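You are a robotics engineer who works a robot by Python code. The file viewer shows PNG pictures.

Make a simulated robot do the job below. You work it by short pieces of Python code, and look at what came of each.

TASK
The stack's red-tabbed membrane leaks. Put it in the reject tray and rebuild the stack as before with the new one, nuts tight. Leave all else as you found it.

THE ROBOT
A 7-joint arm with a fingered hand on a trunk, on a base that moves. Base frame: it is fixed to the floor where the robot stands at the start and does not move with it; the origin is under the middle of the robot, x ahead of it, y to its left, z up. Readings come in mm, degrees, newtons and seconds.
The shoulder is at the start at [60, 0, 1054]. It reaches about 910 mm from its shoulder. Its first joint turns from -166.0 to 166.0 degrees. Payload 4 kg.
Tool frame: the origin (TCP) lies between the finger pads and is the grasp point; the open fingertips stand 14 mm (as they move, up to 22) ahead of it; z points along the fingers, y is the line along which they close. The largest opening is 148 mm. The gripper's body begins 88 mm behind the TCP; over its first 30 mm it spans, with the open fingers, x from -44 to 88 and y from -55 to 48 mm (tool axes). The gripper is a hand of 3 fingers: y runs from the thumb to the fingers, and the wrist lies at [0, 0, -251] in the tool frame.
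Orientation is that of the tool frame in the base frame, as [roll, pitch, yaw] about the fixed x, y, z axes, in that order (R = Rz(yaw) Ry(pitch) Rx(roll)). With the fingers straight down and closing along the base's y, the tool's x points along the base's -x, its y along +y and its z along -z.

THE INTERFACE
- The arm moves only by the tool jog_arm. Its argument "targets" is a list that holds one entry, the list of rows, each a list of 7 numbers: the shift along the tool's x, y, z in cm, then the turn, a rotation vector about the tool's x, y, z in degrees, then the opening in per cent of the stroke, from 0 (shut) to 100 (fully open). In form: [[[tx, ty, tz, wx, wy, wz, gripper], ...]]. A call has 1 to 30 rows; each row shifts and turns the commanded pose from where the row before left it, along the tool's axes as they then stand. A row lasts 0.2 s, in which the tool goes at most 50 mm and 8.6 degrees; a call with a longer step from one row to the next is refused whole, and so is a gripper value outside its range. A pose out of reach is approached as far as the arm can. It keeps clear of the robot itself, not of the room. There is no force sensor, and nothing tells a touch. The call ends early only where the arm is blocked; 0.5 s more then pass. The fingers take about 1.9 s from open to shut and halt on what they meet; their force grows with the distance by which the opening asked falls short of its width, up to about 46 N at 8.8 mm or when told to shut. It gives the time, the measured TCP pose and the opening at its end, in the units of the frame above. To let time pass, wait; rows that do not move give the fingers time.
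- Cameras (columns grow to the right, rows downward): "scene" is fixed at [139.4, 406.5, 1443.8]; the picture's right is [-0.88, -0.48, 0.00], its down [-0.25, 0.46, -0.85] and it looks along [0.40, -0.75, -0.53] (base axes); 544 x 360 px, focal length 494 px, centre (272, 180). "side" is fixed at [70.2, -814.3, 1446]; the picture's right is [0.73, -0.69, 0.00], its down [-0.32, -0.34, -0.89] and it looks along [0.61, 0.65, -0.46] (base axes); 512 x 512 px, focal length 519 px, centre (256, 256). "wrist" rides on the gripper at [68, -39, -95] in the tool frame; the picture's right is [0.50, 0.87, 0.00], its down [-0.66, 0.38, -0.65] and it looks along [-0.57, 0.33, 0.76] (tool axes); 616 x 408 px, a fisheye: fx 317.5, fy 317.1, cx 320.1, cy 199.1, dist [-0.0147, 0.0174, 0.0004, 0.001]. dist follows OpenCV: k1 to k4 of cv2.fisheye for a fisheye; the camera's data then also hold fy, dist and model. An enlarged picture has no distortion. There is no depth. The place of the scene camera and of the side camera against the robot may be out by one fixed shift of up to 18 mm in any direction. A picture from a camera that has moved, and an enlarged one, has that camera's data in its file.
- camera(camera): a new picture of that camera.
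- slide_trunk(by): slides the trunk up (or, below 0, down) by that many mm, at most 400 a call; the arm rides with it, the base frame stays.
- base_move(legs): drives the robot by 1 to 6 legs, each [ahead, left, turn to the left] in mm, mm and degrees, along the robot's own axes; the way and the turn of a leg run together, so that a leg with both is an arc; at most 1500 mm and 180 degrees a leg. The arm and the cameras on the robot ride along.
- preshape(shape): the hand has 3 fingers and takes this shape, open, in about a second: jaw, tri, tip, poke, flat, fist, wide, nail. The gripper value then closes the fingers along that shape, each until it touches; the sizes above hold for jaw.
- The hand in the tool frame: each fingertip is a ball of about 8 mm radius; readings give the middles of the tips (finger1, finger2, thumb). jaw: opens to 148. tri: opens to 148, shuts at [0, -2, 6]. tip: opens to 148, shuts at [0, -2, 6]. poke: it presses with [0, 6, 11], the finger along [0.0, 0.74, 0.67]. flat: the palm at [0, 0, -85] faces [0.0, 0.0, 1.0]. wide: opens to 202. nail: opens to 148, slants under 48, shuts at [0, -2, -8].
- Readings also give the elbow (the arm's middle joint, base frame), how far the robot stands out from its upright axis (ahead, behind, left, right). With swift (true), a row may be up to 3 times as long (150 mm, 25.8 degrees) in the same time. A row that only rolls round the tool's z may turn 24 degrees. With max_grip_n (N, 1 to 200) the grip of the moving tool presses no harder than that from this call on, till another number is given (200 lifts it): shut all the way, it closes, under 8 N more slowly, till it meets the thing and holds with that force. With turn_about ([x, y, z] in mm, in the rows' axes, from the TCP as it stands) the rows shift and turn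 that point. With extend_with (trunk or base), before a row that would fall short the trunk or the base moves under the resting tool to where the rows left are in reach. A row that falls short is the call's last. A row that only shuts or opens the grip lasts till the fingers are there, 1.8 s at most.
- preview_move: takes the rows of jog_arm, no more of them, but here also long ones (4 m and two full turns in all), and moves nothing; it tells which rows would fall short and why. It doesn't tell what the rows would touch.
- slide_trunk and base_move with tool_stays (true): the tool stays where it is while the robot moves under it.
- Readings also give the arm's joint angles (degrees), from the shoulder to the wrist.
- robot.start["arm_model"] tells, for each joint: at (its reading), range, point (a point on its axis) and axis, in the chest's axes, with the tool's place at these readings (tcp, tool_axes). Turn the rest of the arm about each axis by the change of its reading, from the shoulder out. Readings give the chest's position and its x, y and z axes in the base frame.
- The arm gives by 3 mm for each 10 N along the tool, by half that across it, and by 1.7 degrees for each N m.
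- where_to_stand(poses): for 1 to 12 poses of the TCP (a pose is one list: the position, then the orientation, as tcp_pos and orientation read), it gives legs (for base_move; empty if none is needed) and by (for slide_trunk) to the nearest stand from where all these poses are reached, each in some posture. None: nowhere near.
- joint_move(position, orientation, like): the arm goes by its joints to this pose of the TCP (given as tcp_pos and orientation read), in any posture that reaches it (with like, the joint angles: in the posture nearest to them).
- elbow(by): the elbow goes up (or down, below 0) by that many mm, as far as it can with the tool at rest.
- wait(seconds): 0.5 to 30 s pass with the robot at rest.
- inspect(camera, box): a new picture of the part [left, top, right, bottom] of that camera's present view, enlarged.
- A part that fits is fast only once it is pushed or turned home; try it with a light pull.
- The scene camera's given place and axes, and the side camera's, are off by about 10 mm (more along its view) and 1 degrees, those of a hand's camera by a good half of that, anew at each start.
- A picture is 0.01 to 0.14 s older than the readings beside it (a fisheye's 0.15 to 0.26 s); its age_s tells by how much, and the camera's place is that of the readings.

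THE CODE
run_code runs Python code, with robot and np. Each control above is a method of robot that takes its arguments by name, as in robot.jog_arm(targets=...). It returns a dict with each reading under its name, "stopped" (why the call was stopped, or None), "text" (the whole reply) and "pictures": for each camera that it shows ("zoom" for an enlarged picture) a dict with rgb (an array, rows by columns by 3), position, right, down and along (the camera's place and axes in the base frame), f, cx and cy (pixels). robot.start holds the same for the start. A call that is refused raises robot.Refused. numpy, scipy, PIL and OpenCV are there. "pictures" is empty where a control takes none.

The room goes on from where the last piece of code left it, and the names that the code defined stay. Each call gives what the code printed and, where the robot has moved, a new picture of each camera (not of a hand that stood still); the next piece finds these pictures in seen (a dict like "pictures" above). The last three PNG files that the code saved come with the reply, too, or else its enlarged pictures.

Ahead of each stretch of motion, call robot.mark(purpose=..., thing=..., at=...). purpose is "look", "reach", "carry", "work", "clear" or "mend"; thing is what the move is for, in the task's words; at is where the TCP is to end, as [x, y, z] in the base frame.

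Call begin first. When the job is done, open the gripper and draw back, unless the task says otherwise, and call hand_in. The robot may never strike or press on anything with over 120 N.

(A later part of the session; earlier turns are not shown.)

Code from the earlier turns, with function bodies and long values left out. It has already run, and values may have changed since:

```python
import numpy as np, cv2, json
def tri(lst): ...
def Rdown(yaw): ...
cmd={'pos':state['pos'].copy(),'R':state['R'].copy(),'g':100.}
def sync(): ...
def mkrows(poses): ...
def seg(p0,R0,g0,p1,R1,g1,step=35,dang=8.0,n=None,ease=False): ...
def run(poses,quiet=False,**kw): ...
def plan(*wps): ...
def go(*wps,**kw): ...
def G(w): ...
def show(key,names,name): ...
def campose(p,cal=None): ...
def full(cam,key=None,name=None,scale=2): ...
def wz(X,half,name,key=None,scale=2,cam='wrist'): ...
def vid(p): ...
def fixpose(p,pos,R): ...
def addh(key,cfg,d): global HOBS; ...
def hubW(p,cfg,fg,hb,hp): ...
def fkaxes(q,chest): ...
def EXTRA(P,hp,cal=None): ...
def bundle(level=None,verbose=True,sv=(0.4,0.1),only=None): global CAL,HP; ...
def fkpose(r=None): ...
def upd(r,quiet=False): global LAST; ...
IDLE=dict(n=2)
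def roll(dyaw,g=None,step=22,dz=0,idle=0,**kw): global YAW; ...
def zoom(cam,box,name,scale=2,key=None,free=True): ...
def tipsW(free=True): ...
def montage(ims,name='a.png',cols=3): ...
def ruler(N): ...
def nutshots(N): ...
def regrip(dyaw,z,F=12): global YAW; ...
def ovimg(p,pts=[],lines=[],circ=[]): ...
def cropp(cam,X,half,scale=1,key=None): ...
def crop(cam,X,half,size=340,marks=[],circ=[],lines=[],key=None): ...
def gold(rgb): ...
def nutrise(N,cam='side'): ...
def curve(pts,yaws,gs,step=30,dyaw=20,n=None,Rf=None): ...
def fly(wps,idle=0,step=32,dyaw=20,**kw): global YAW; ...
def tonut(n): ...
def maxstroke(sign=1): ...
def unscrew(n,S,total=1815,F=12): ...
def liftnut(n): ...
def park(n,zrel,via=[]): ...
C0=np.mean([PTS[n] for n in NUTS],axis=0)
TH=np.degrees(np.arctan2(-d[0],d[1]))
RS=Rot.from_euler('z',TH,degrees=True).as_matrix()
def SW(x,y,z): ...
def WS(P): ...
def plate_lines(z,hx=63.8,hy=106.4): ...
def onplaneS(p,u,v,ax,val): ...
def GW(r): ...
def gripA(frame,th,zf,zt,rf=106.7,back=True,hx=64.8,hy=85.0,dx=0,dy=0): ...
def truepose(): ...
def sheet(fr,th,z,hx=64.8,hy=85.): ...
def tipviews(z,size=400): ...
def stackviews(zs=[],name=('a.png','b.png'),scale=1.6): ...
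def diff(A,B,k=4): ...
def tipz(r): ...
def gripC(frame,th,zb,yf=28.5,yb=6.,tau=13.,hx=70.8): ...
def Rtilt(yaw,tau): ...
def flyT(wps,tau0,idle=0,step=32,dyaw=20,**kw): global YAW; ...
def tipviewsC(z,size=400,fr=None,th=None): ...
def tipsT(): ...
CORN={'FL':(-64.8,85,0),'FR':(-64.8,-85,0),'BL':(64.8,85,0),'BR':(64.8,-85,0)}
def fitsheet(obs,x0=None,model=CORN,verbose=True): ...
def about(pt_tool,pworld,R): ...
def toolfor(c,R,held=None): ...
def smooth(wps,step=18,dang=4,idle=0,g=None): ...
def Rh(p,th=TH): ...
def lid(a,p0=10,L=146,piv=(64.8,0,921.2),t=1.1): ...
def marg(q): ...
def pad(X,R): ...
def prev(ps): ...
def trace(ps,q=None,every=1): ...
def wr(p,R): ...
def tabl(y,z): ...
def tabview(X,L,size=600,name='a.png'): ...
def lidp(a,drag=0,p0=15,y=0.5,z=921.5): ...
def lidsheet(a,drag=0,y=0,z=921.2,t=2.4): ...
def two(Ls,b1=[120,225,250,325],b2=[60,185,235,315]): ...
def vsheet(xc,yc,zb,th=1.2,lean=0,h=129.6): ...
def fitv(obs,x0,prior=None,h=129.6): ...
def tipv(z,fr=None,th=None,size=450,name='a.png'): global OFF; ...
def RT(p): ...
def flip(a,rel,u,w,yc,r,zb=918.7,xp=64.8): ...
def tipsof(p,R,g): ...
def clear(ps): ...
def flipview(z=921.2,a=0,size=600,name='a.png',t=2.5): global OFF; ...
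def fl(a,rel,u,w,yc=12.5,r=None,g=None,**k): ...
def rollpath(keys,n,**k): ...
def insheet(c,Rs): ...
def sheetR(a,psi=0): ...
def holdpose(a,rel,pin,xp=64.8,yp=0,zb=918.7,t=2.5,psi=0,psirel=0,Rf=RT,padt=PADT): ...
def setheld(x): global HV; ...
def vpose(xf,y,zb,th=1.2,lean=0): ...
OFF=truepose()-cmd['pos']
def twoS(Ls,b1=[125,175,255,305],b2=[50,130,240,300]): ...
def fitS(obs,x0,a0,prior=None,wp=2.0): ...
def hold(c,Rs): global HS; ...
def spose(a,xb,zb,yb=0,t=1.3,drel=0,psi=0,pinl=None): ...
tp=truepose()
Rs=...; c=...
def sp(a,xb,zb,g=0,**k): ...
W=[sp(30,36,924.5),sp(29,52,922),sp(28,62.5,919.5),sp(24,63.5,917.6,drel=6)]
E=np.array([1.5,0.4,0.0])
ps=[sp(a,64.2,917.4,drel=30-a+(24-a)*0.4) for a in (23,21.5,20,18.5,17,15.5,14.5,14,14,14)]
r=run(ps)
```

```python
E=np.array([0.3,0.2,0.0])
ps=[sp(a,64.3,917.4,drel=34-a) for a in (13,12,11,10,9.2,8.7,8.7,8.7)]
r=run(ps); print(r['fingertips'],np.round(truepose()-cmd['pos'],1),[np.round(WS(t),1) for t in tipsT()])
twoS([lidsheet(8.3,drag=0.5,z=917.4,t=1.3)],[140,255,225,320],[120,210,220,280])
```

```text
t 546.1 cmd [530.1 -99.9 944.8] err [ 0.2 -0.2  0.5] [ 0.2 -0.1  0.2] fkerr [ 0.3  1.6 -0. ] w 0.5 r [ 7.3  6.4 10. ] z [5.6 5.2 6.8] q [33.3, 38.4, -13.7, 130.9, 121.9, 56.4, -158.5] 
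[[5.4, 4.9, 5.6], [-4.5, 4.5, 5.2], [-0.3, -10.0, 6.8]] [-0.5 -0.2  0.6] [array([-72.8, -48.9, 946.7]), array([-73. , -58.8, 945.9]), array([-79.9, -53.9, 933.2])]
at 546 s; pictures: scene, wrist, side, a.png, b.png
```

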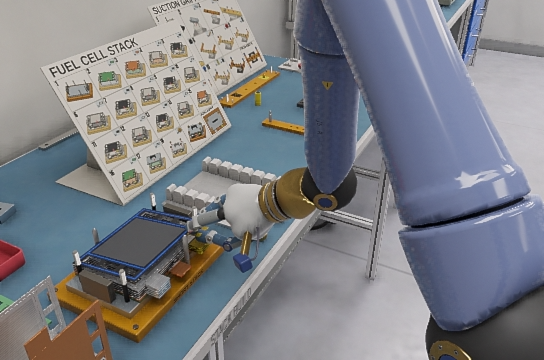

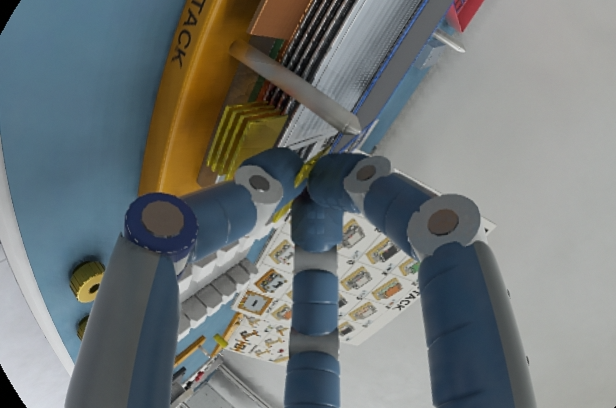

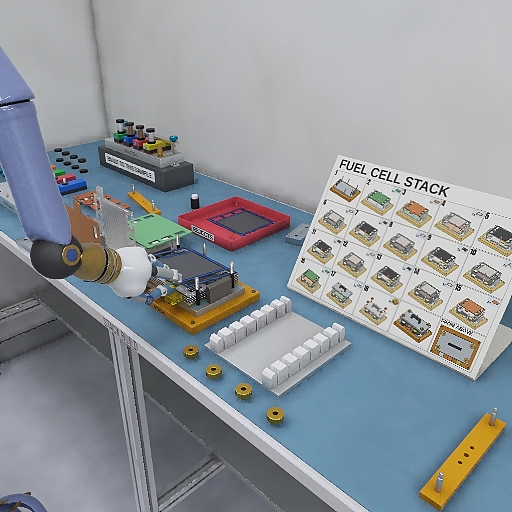

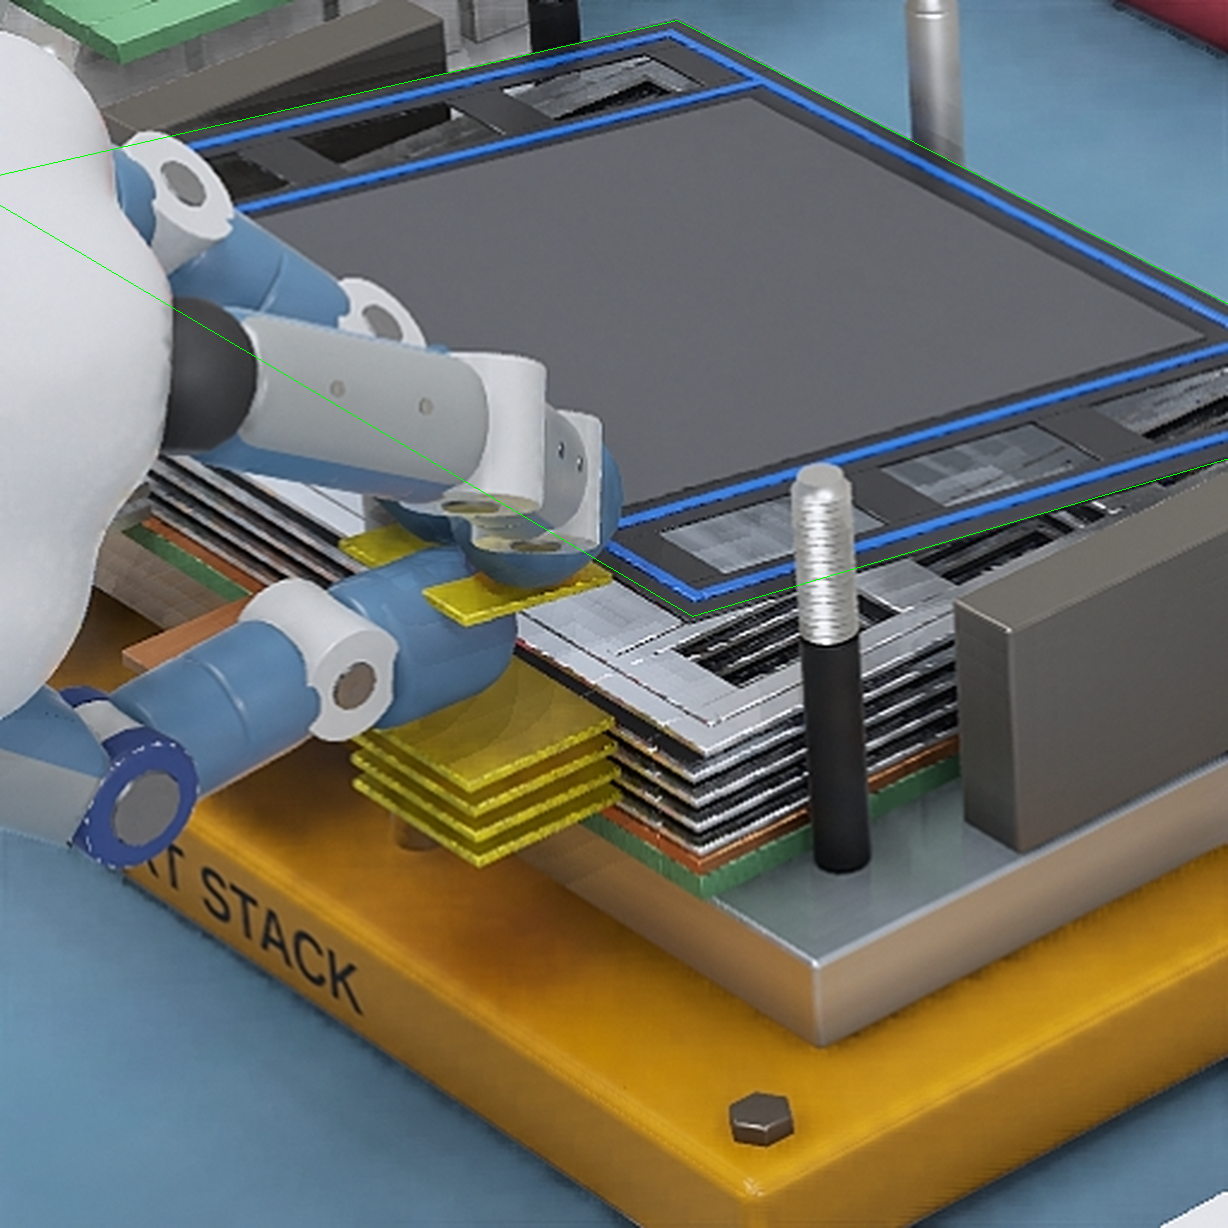

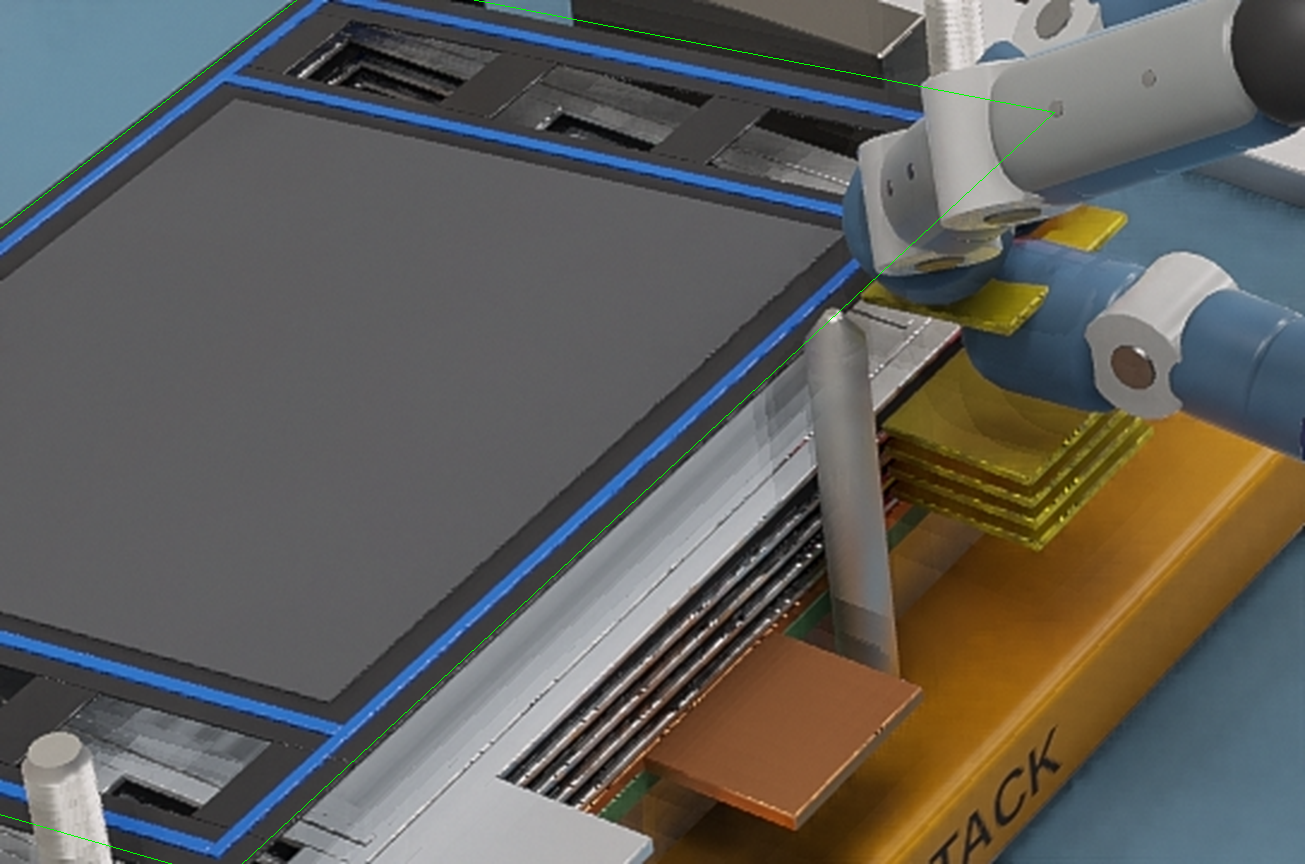

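```python
robot.mark(purpose='clear',thing='new membrane',at=list(SW(-115,-55,940)))
p0=cmd['pos'].copy(); ex=RS[:,0]
ps=[(p0+[0,0,1.5],cmd['R'],GW(16)),(p0+[0,0,2],cmd['R'],GW(16)),(p0+[0,0,2],cmd['R'],GW(16))]
ps+=[(p0+ex*dx+[0,0,dz],cmd['R'],GW(16)) for dx,dz in [(-2,1.8),(-5,1.2),(-8,0.5),(-10.5,-1),(-13,-3),(-15,-5),(-18,-6),(-22,-6),(-27,-4),(-27,-4),(-27,-4)]]
r=run(ps); print(r['fingertips'],[np.round(WS(t),1) for t in tipsT()])
twoS([sheet(C0,TH,918.7)],[135,240,250,320],[70,200,220,305])
```

```text
t 549.2 cmd [ 503.1 -100.3  940.8] err [ 0.2 -0.6 -0.1] [ 0.2 -0.1  0.2] fkerr [ 1.   1.3 -0.5] w 15.6 r [14.7 15.9 15.6] z [5.7 6.2 6.4] q [35.1, 38.5, -15.3, 134.1, 120.5, 59.5, -161.1] 
[[12.7, 7.5, 5.7], [-13.8, 7.9, 6.2], [0.1, -15.6, 6.4]] [array([-97.4, -42.3, 944.9]), array([-95.9, -68.7, 943.1]), array([-109.3,  -54. ,  924.5])]
at 549 s; pictures: scene, wrist, side, a.png, b.png
```

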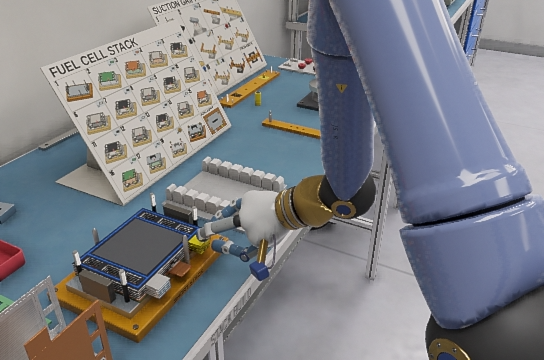

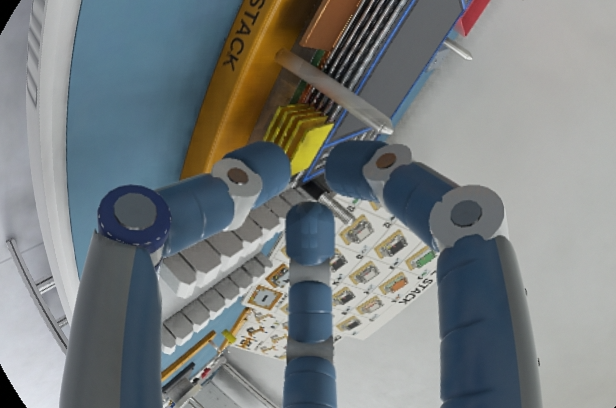

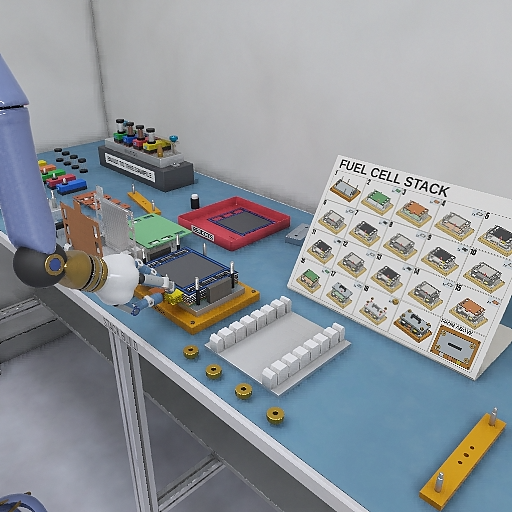

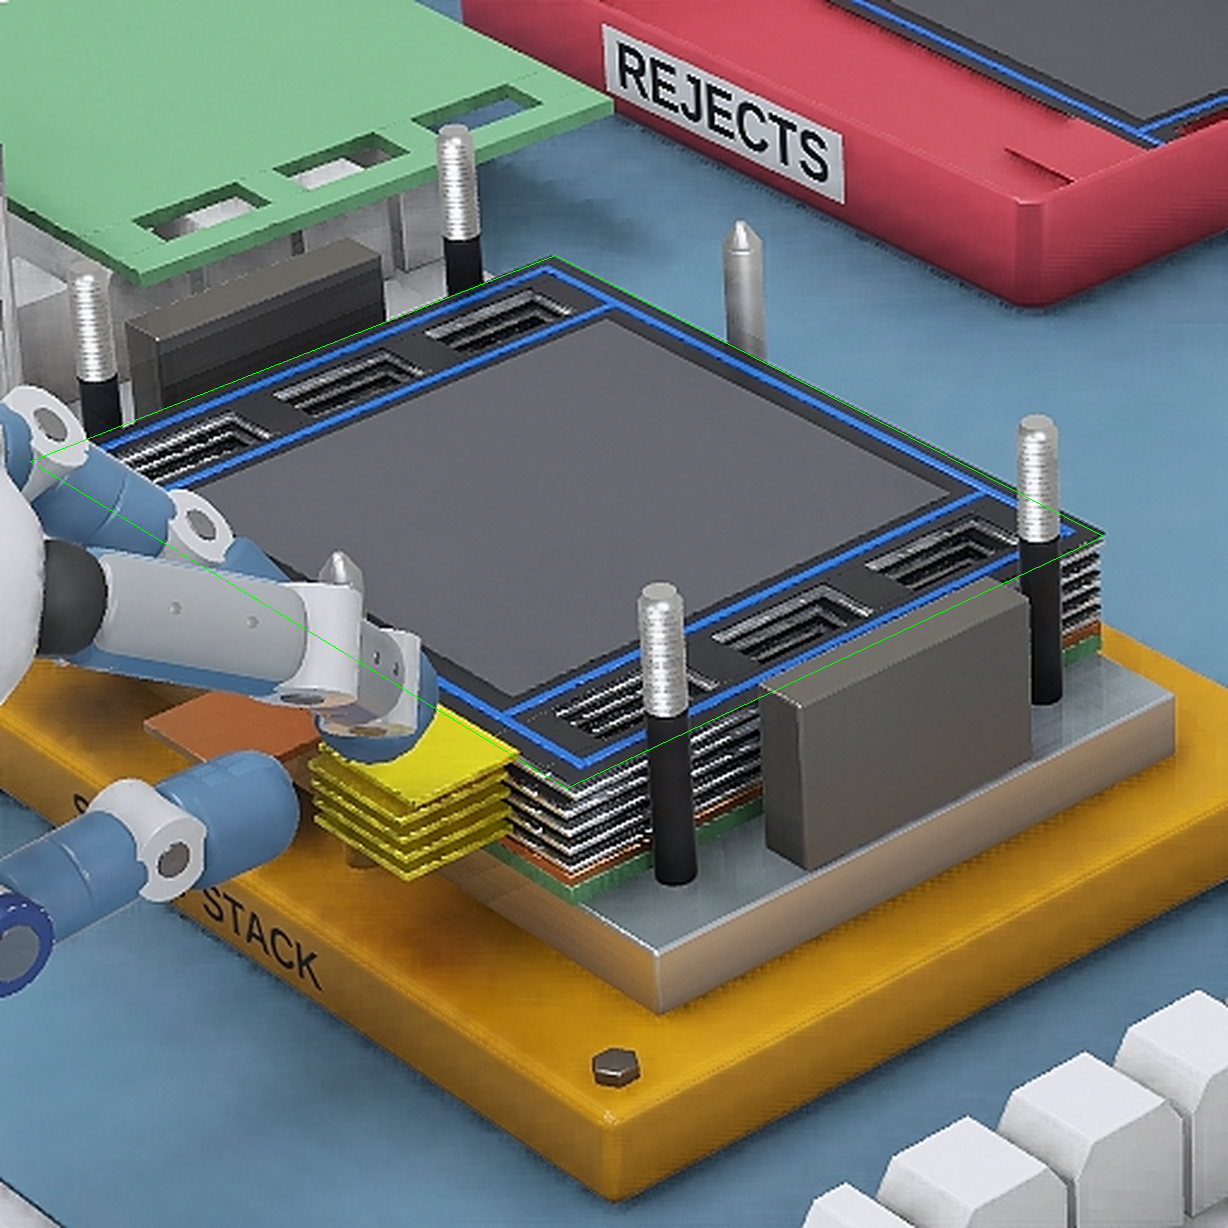

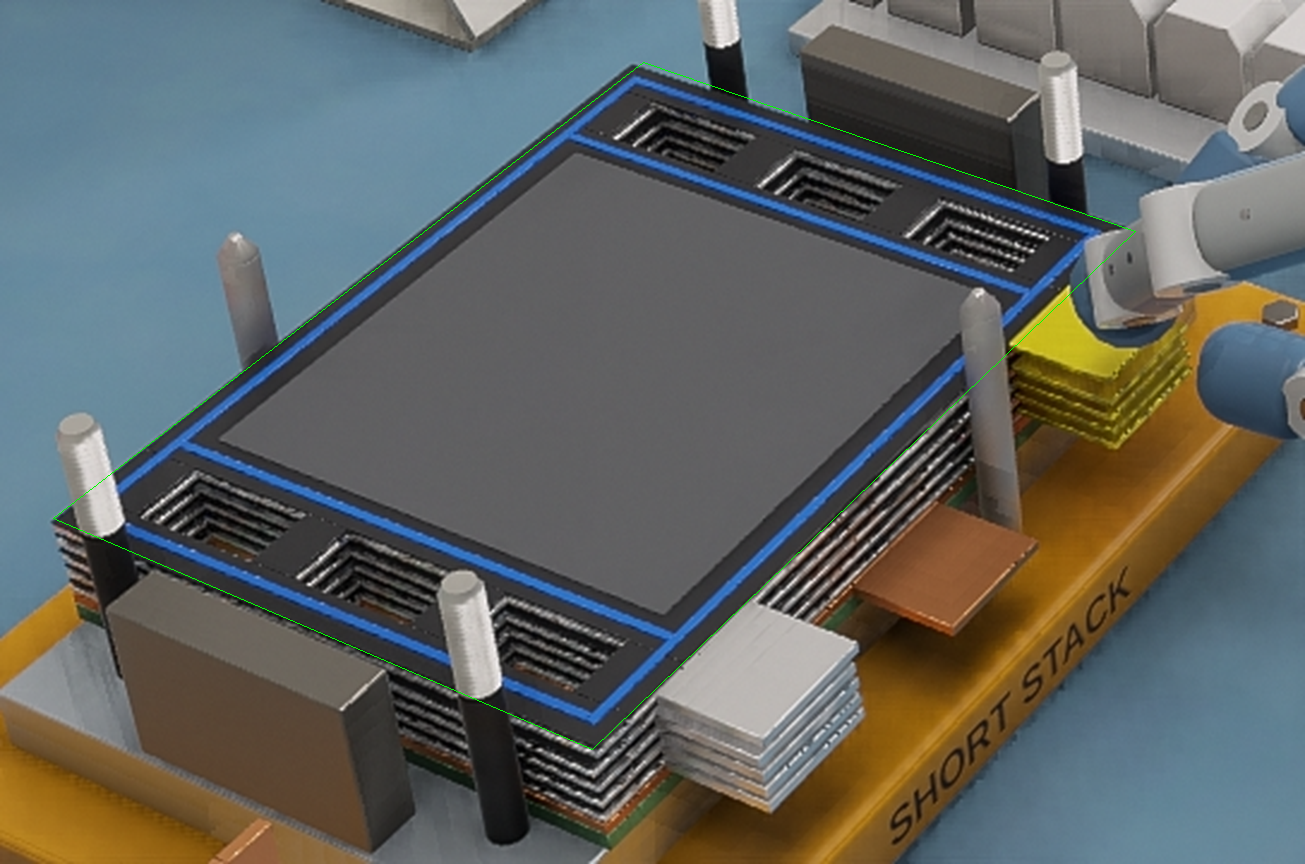

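```python
Ls=[vsheet(590.9,214.5,867.3),vsheet(509.3,214.5,867.3)]
p=zoom('side',[55,178,150,283],None,key='t',scale=2.4); ovimg(p,lines=Ls).save('a.png')
p=zoom('scene',[0,265,143,360],None,key='t2',scale=2.4); ovimg(p,lines=Ls).save('b.png')
```

```text
at 549 s; pictures: a.png, b.png
```

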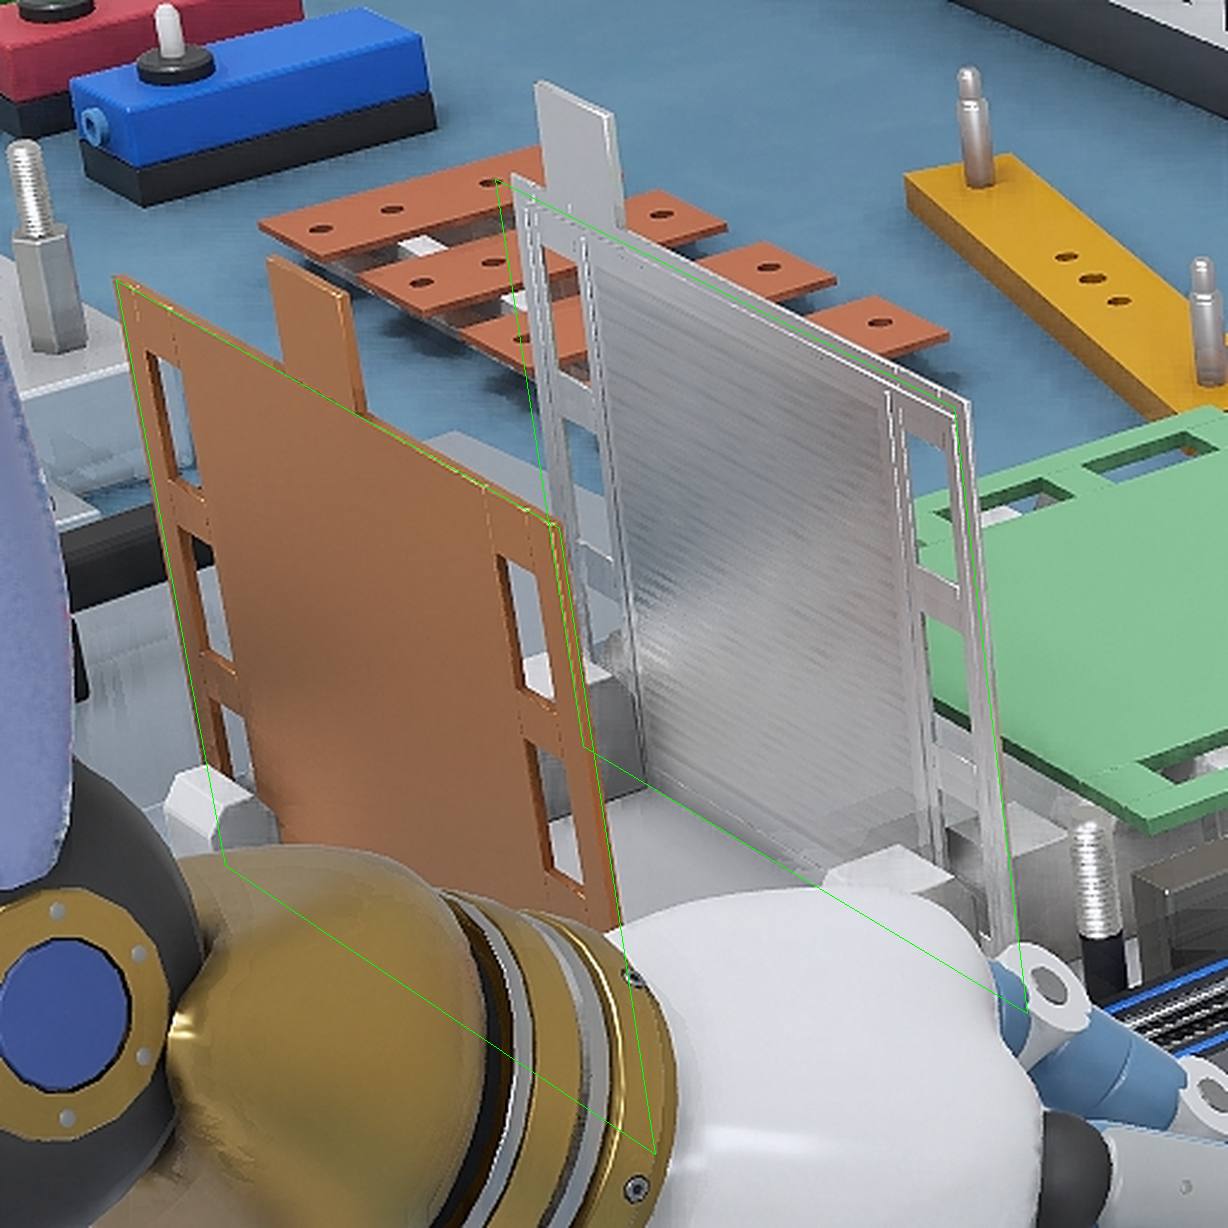

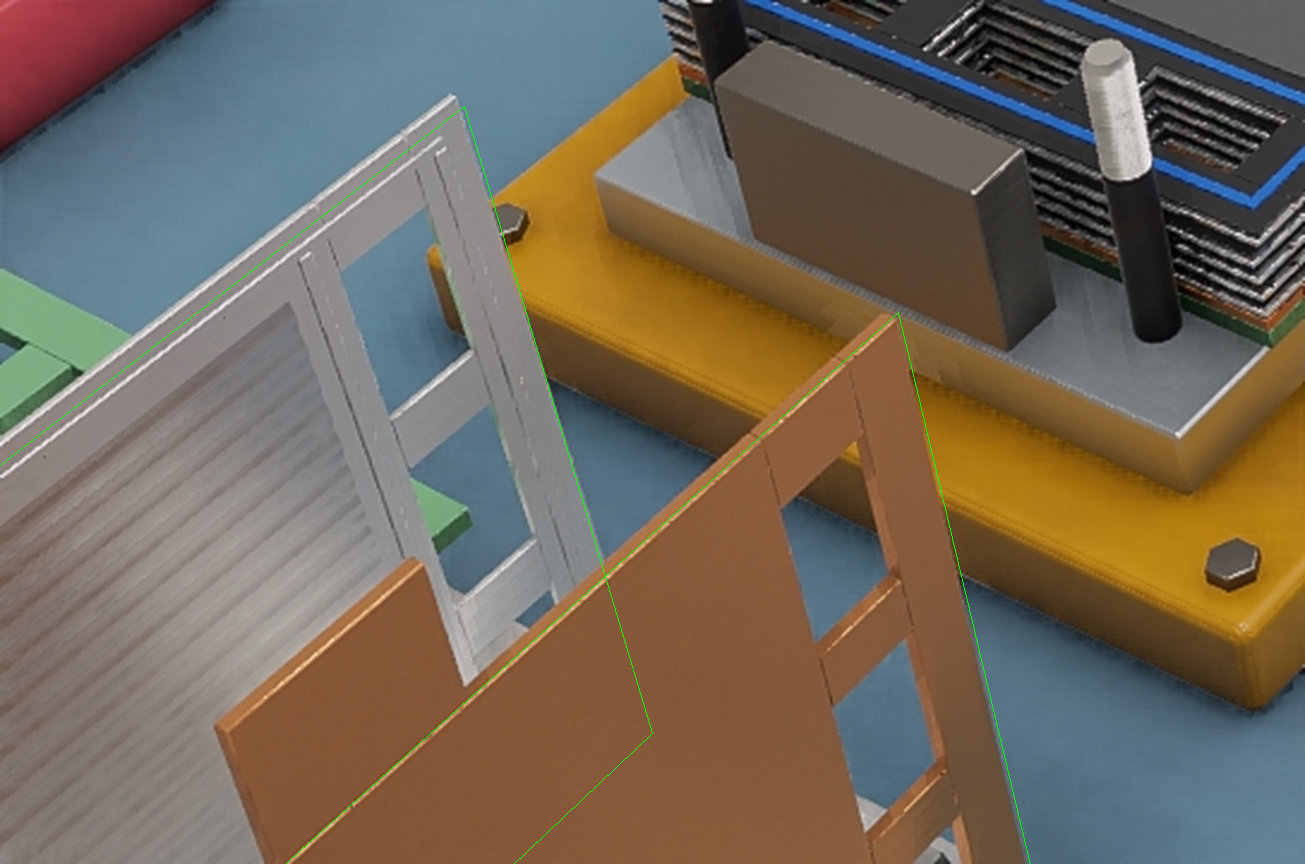

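```python
pB=np.array([594.3,221,993.4])
robot.mark(purpose='reach',thing='bipolar plate',at=list(pB))
p0=cmd['pos'].copy(); RB=RT(90)
W=[(p0+[-3,5,40],RT(42),GW(17)),(np.array([555,10,1045.]),RT(70),GW(19)),(np.array([590,170,1058.]),RT(88),GW(20)),(pB+[0,-1,36],RB,GW(20)),(pB,RB,GW(20))]
ps=smooth(W,step=26,dang=5.5,idle=2); print(len(ps),clear(ps),prev(ps))
r=run(ps)
def rackview(X,L):
    global OFF
    OFF=truepose()-cmd['pos']; T=tipsT(); print(np.round(OFF,1),np.round(T,1).tolist()); cc=[(x,8) for x in T]
    montage([crop('side',X,20,700,circ=cc,lines=L),crop('wrist',X,90,700,circ=cc,lines=L)],'a.png',cols=2)
rackview(np.array([594,221,990.]),[vsheet(590.9,214.5,867.3,lean=1.0)])
```

```text
24 19.5 every row is in reach
fingertips at the last pose, as now bent (base frame): [[601.0, 234.0, 987.0], [602.0, 207.0, 987.0], [578.0, 221.0, 987.0]]
t 554.3 cmd [594.3 221.  993.4] err [-0.2 -0.5 -2.1] [-0.2 -0.1  0.1] fkerr [-0.4  1.6 -2.5] w 22.8 r [19.3 20.  19.7] z [6.6 6.3 6. ] q [-28.5, 38.6, -25.0, 88.8, 18.2, 56.6, -2.8] 
[-0.7  0.  -2. ] [[602.9, 237.9, 984.8], [604.4, 204.2, 985.2], [573.9, 220.1, 985.4]]
at 554 s; pictures: scene, wrist, side, a.png
```

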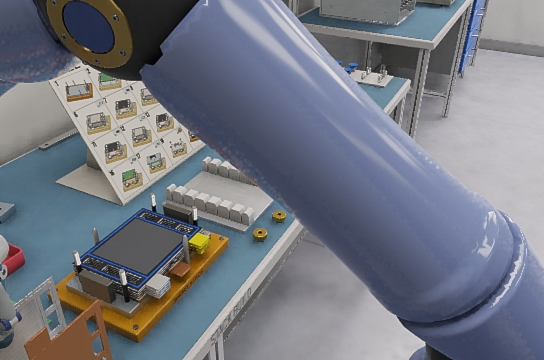

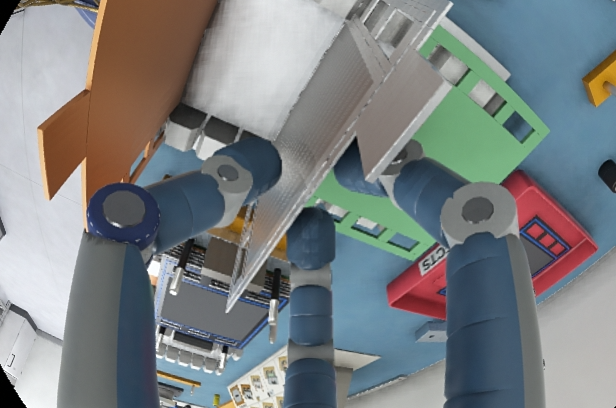

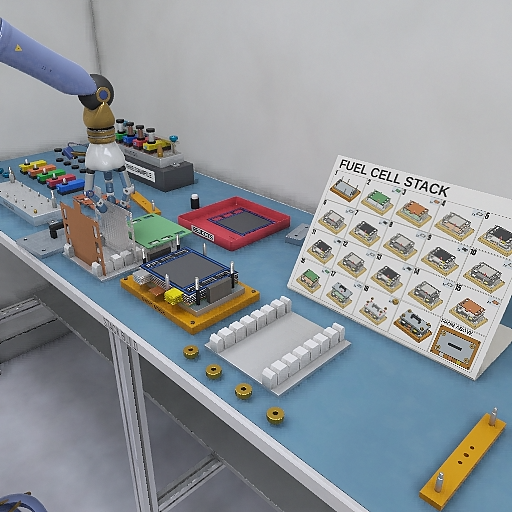

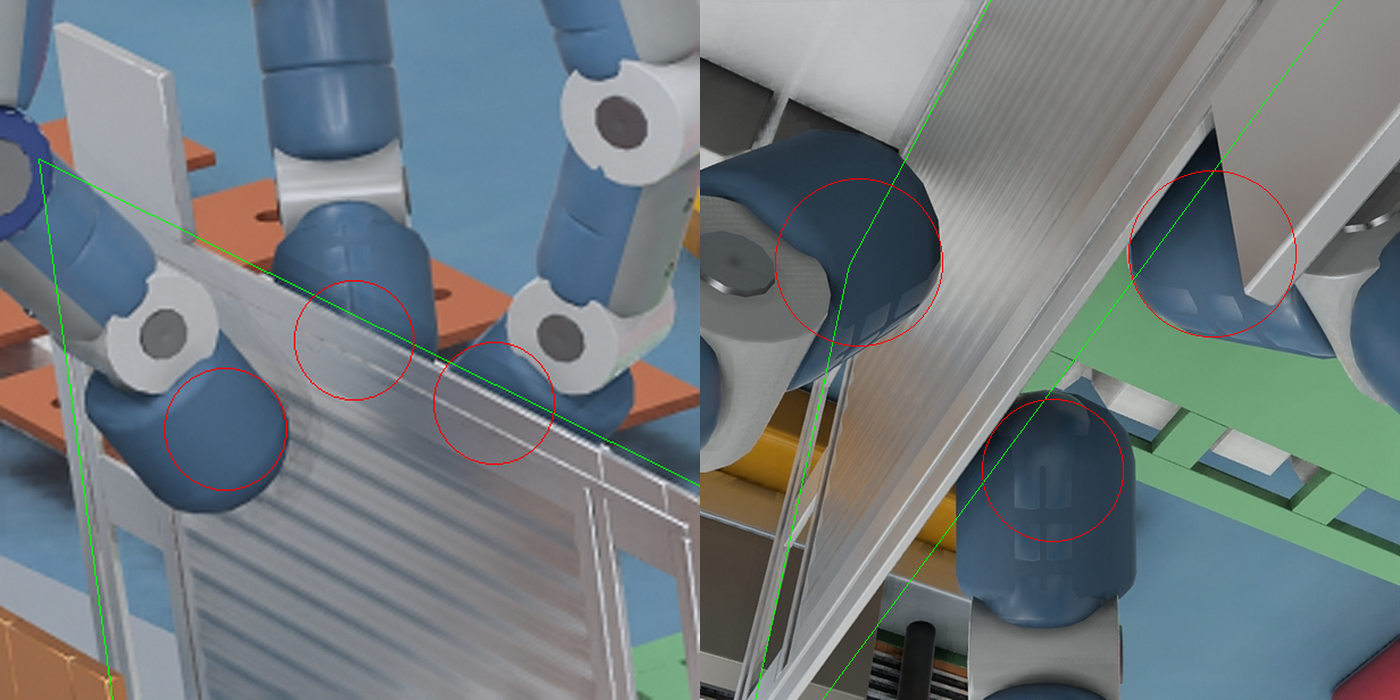

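```python
r=go(dict(p=cmd['pos']+[0.5,0,2],n=1),dict(g=0,n=1),IDLE,max_grip_n=15); print(r['fingertips'])
robot.mark(purpose='carry',thing='bipolar plate',at=list(SW(-55,6,950)))
p0=cmd['pos'].copy()
ps=smooth([(p0+[0,0,40],cmd['R'],0),(p0+[8,-8,88],cmd['R'],0)],step=12,dang=3)
old=dict(cmd); cmd['pos'],cmd['R']=ps[-1][0],ps[-1][1]
pinB=np.array([-54.8,6.5,0]); pV,RV_=holdpose(60,0,pinB,xp=28,zb=968)
ps2=smooth([(p0+[8,-110,98],RT(84),0),(pV,RV_,0)],step=22,dang=3.5,idle=2); cmd.update(old)
print(pV,prev(ps+ps2))
r=run(ps+ps2); print(r['fingertips'],np.round(truepose()-cmd['pos'],1))
twoS([lidsheet(60,drag=36.8,z=968,t=2.5)],[120,170,260,310],[40,120,240,300])
```

```text
t 555.8 cmd [594.8 221.  995.4] err [-2.3 -1.2 -2.4] [-0.2 -0.1  0.1] fkerr [-0.1  1.  -2.8] w 3.0 r [6.3 6.2 9.2] z [5.5 5.2 4.6] q [-28.4, 38.5, -25.0, 88.6, 18.1, 56.8, -2.7] 
[[4.6, 4.3, 5.5], [-5.3, 3.3, 5.2], [0.4, -9.2, 4.6]]
[ 577.69  -38.34 1078.55] every row is in reach
fingertips at the last pose, as now bent (base frame): [[583.0, -33.0, 1076.0], [583.0, -43.0, 1076.0], [572.0, -39.0, 1069.0]]
t 561.9 cmd [ 577.7  -38.3 1078.6] err [ 1.5 -1.3 -1.3] [-0.2 -0.1 -0.2] fkerr [ 1.7  0.7 -0.6] w 2.9 r [6.3 6.2 9.2] z [5.5 5.2 4.6] q [4.7, 15.6, -22.0, 113.2, 38.6, 29.7, -55.5] 
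[[4.6, 4.3, 5.5], [-5.3, 3.3, 5.2], [0.4, -9.2, 4.6]] [ 0.9 -0.5 -0.7]
at 562 s; pictures: scene, wrist, side, a.png, b.png
```

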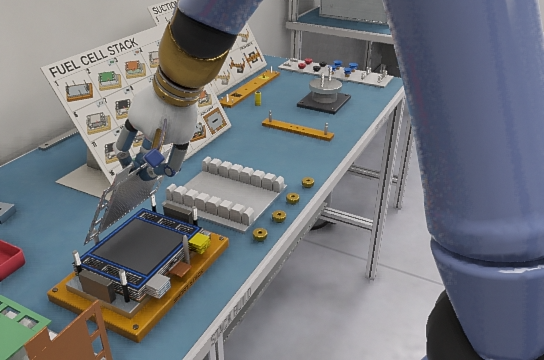

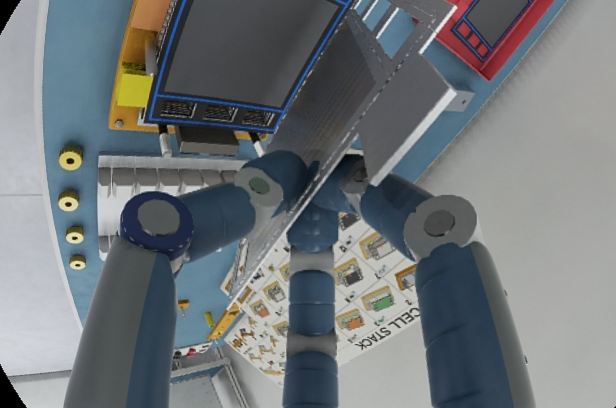

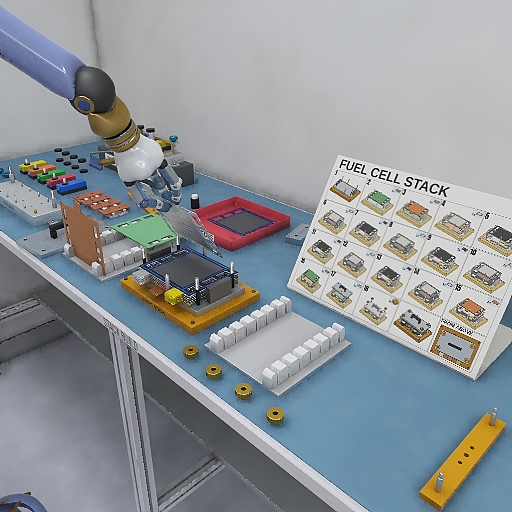

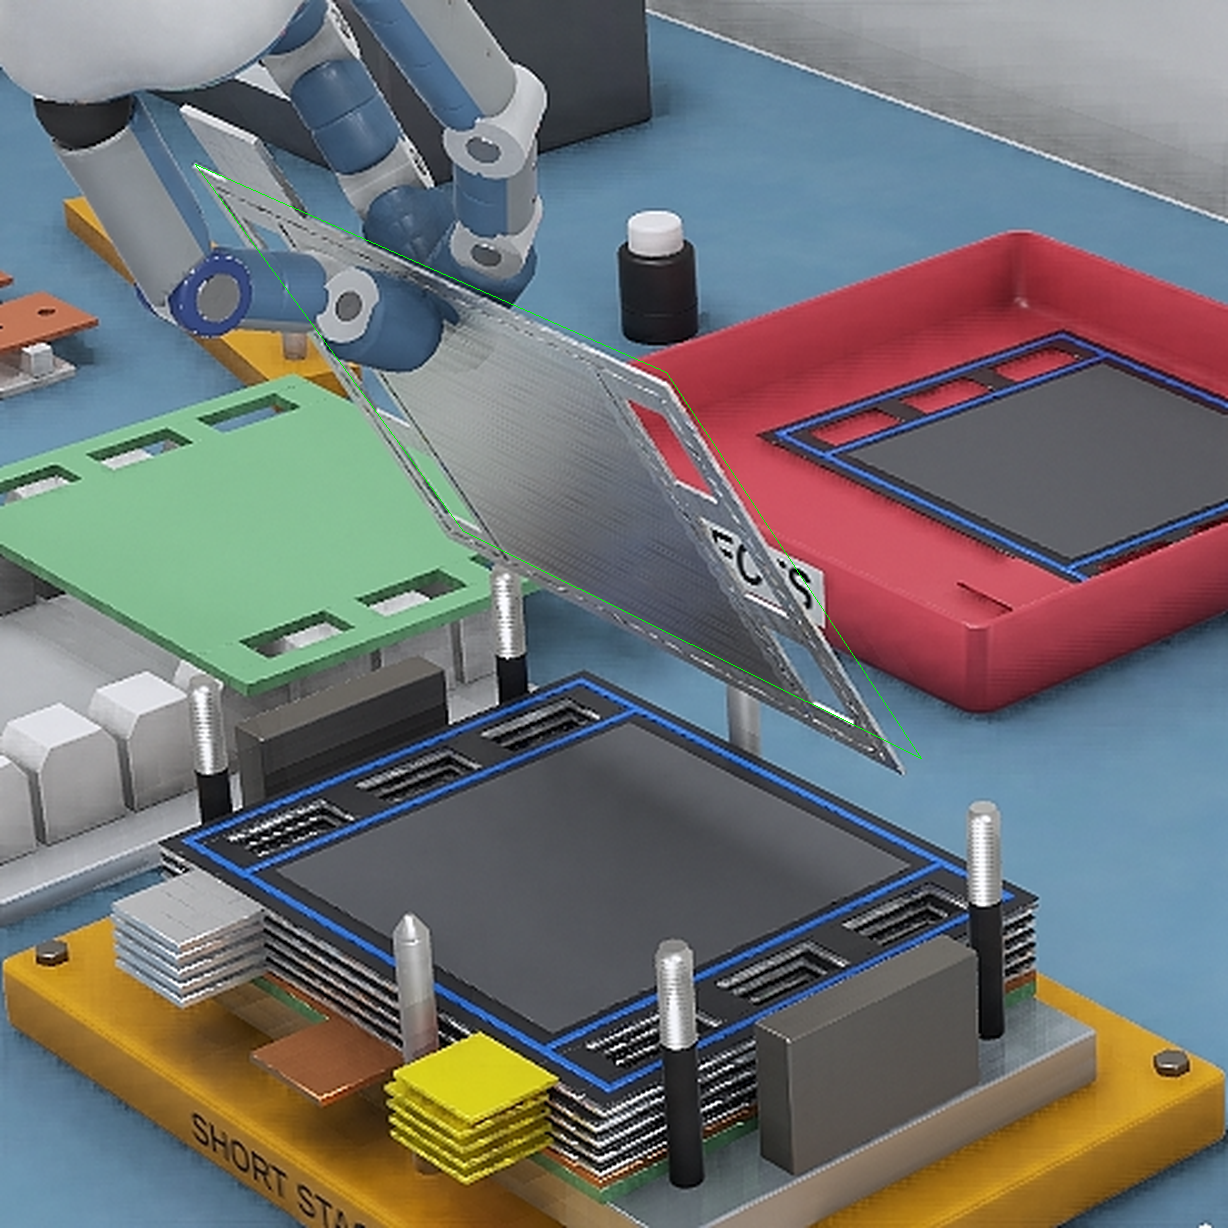

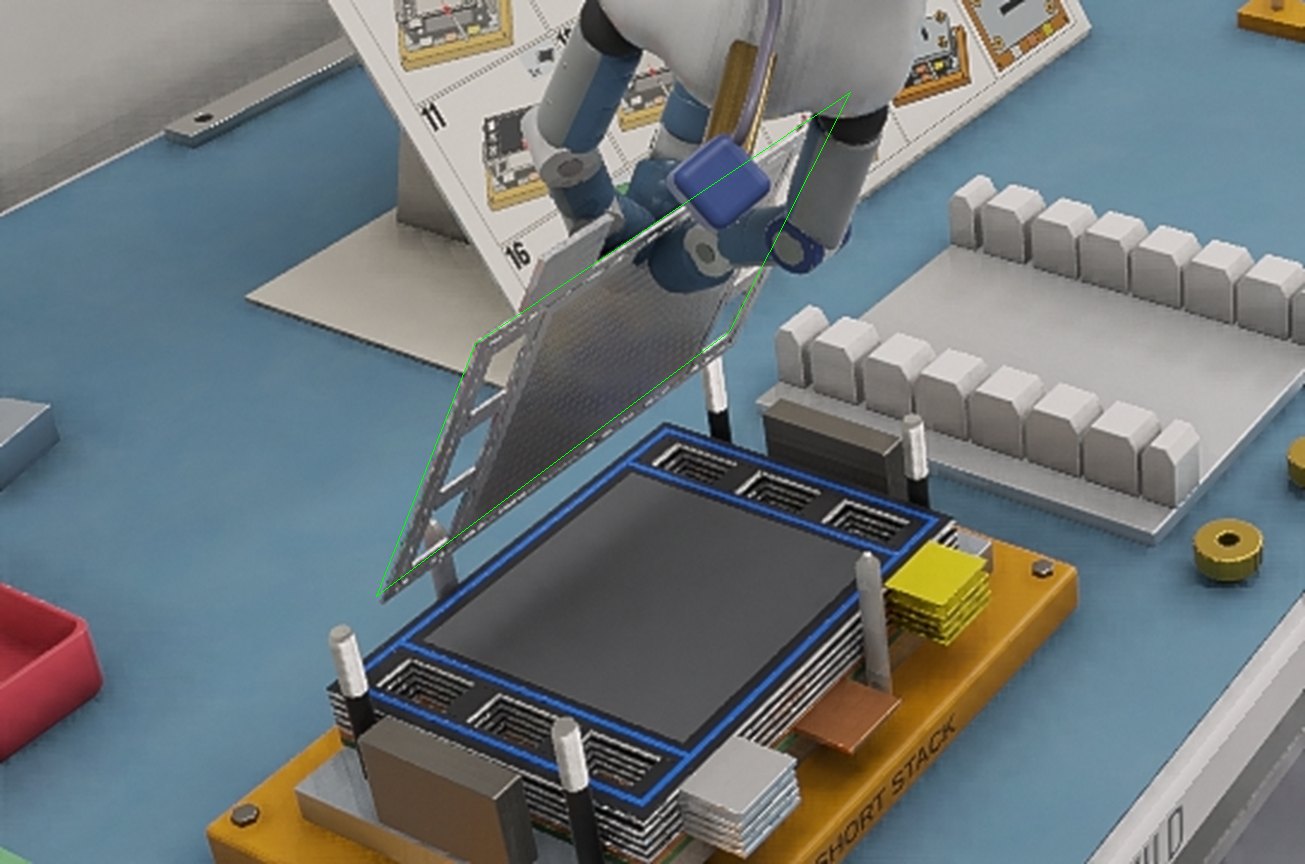

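```python
def U(n,t=2.5): return tuple(np.array(CORN[n],float)-[0,0,t])
c,Rs=fitS([('t',U('BR'),903,774),('t',U('BL'),450,537),('t',U('FL'),193,169),('t','FR',667,377),('t2',U('BL'),385,603),('t2','FL',476,343),('t2',U('BR'),728,346)],SW(-4,0,1024),60)
hold(c,Rs); E=truepose()-cmd['pos']
def sp(a,xb,zb,g=0,t=2.5,**k):
    p_,R_=spose(a,xb,zb,t=t,**k); return (p_-E,R_,g)
ps=smooth([sp(60,28,945),sp(60,33,924)],step=10,dang=2,idle=2); print(prev(ps))
r=run(ps); print(r['fingertips'],np.round(truepose()-cmd['pos'],1))
twoS([lidsheet(60,drag=31.8,z=924,t=0)],[125,195,255,320],[55,160,235,300])
```

```text
roll,pitch,yaw [ 1.61 60.69  1.46] rms 2.9
{'FL': [-34.3, 85.1, 1082.2], 'FR': [-34.1, -84.9, 1079.9], 'BL': [29.1, 86.7, 969.2], 'BR': [29.3, -83.2, 966.9]}
pinch in sheet [-54.3   5.7  -0.9] rel [-0.3 -0.7 -0.7] E [ 0.9 -0.5 -0.7]
every row is in reach
fingertips at the last pose, as now bent (base frame): [[588.0, -34.0, 1032.0], [588.0, -44.0, 1032.0], [577.0, -39.0, 1026.0]]
t 563.7 cmd [ 582.3  -38.4 1035. ] err [-0.8 -0.3 -1.5] [ 0.1 -0.2  0. ] fkerr [ 0.3  1.6 -1.2] w 2.9 r [6.3 6.2 9.2] z [5.5 5.2 4.6] q [9.9, 19.7, -15.7, 116.4, 48.7, 22.5, -66.6] 
[[4.6, 4.3, 5.5], [-5.3, 3.3, 5.2], [0.4, -9.2, 4.6]] [-0.4  0.6 -1. ]
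at 564 s; pictures: scene, wrist, side, a.png, b.png
```

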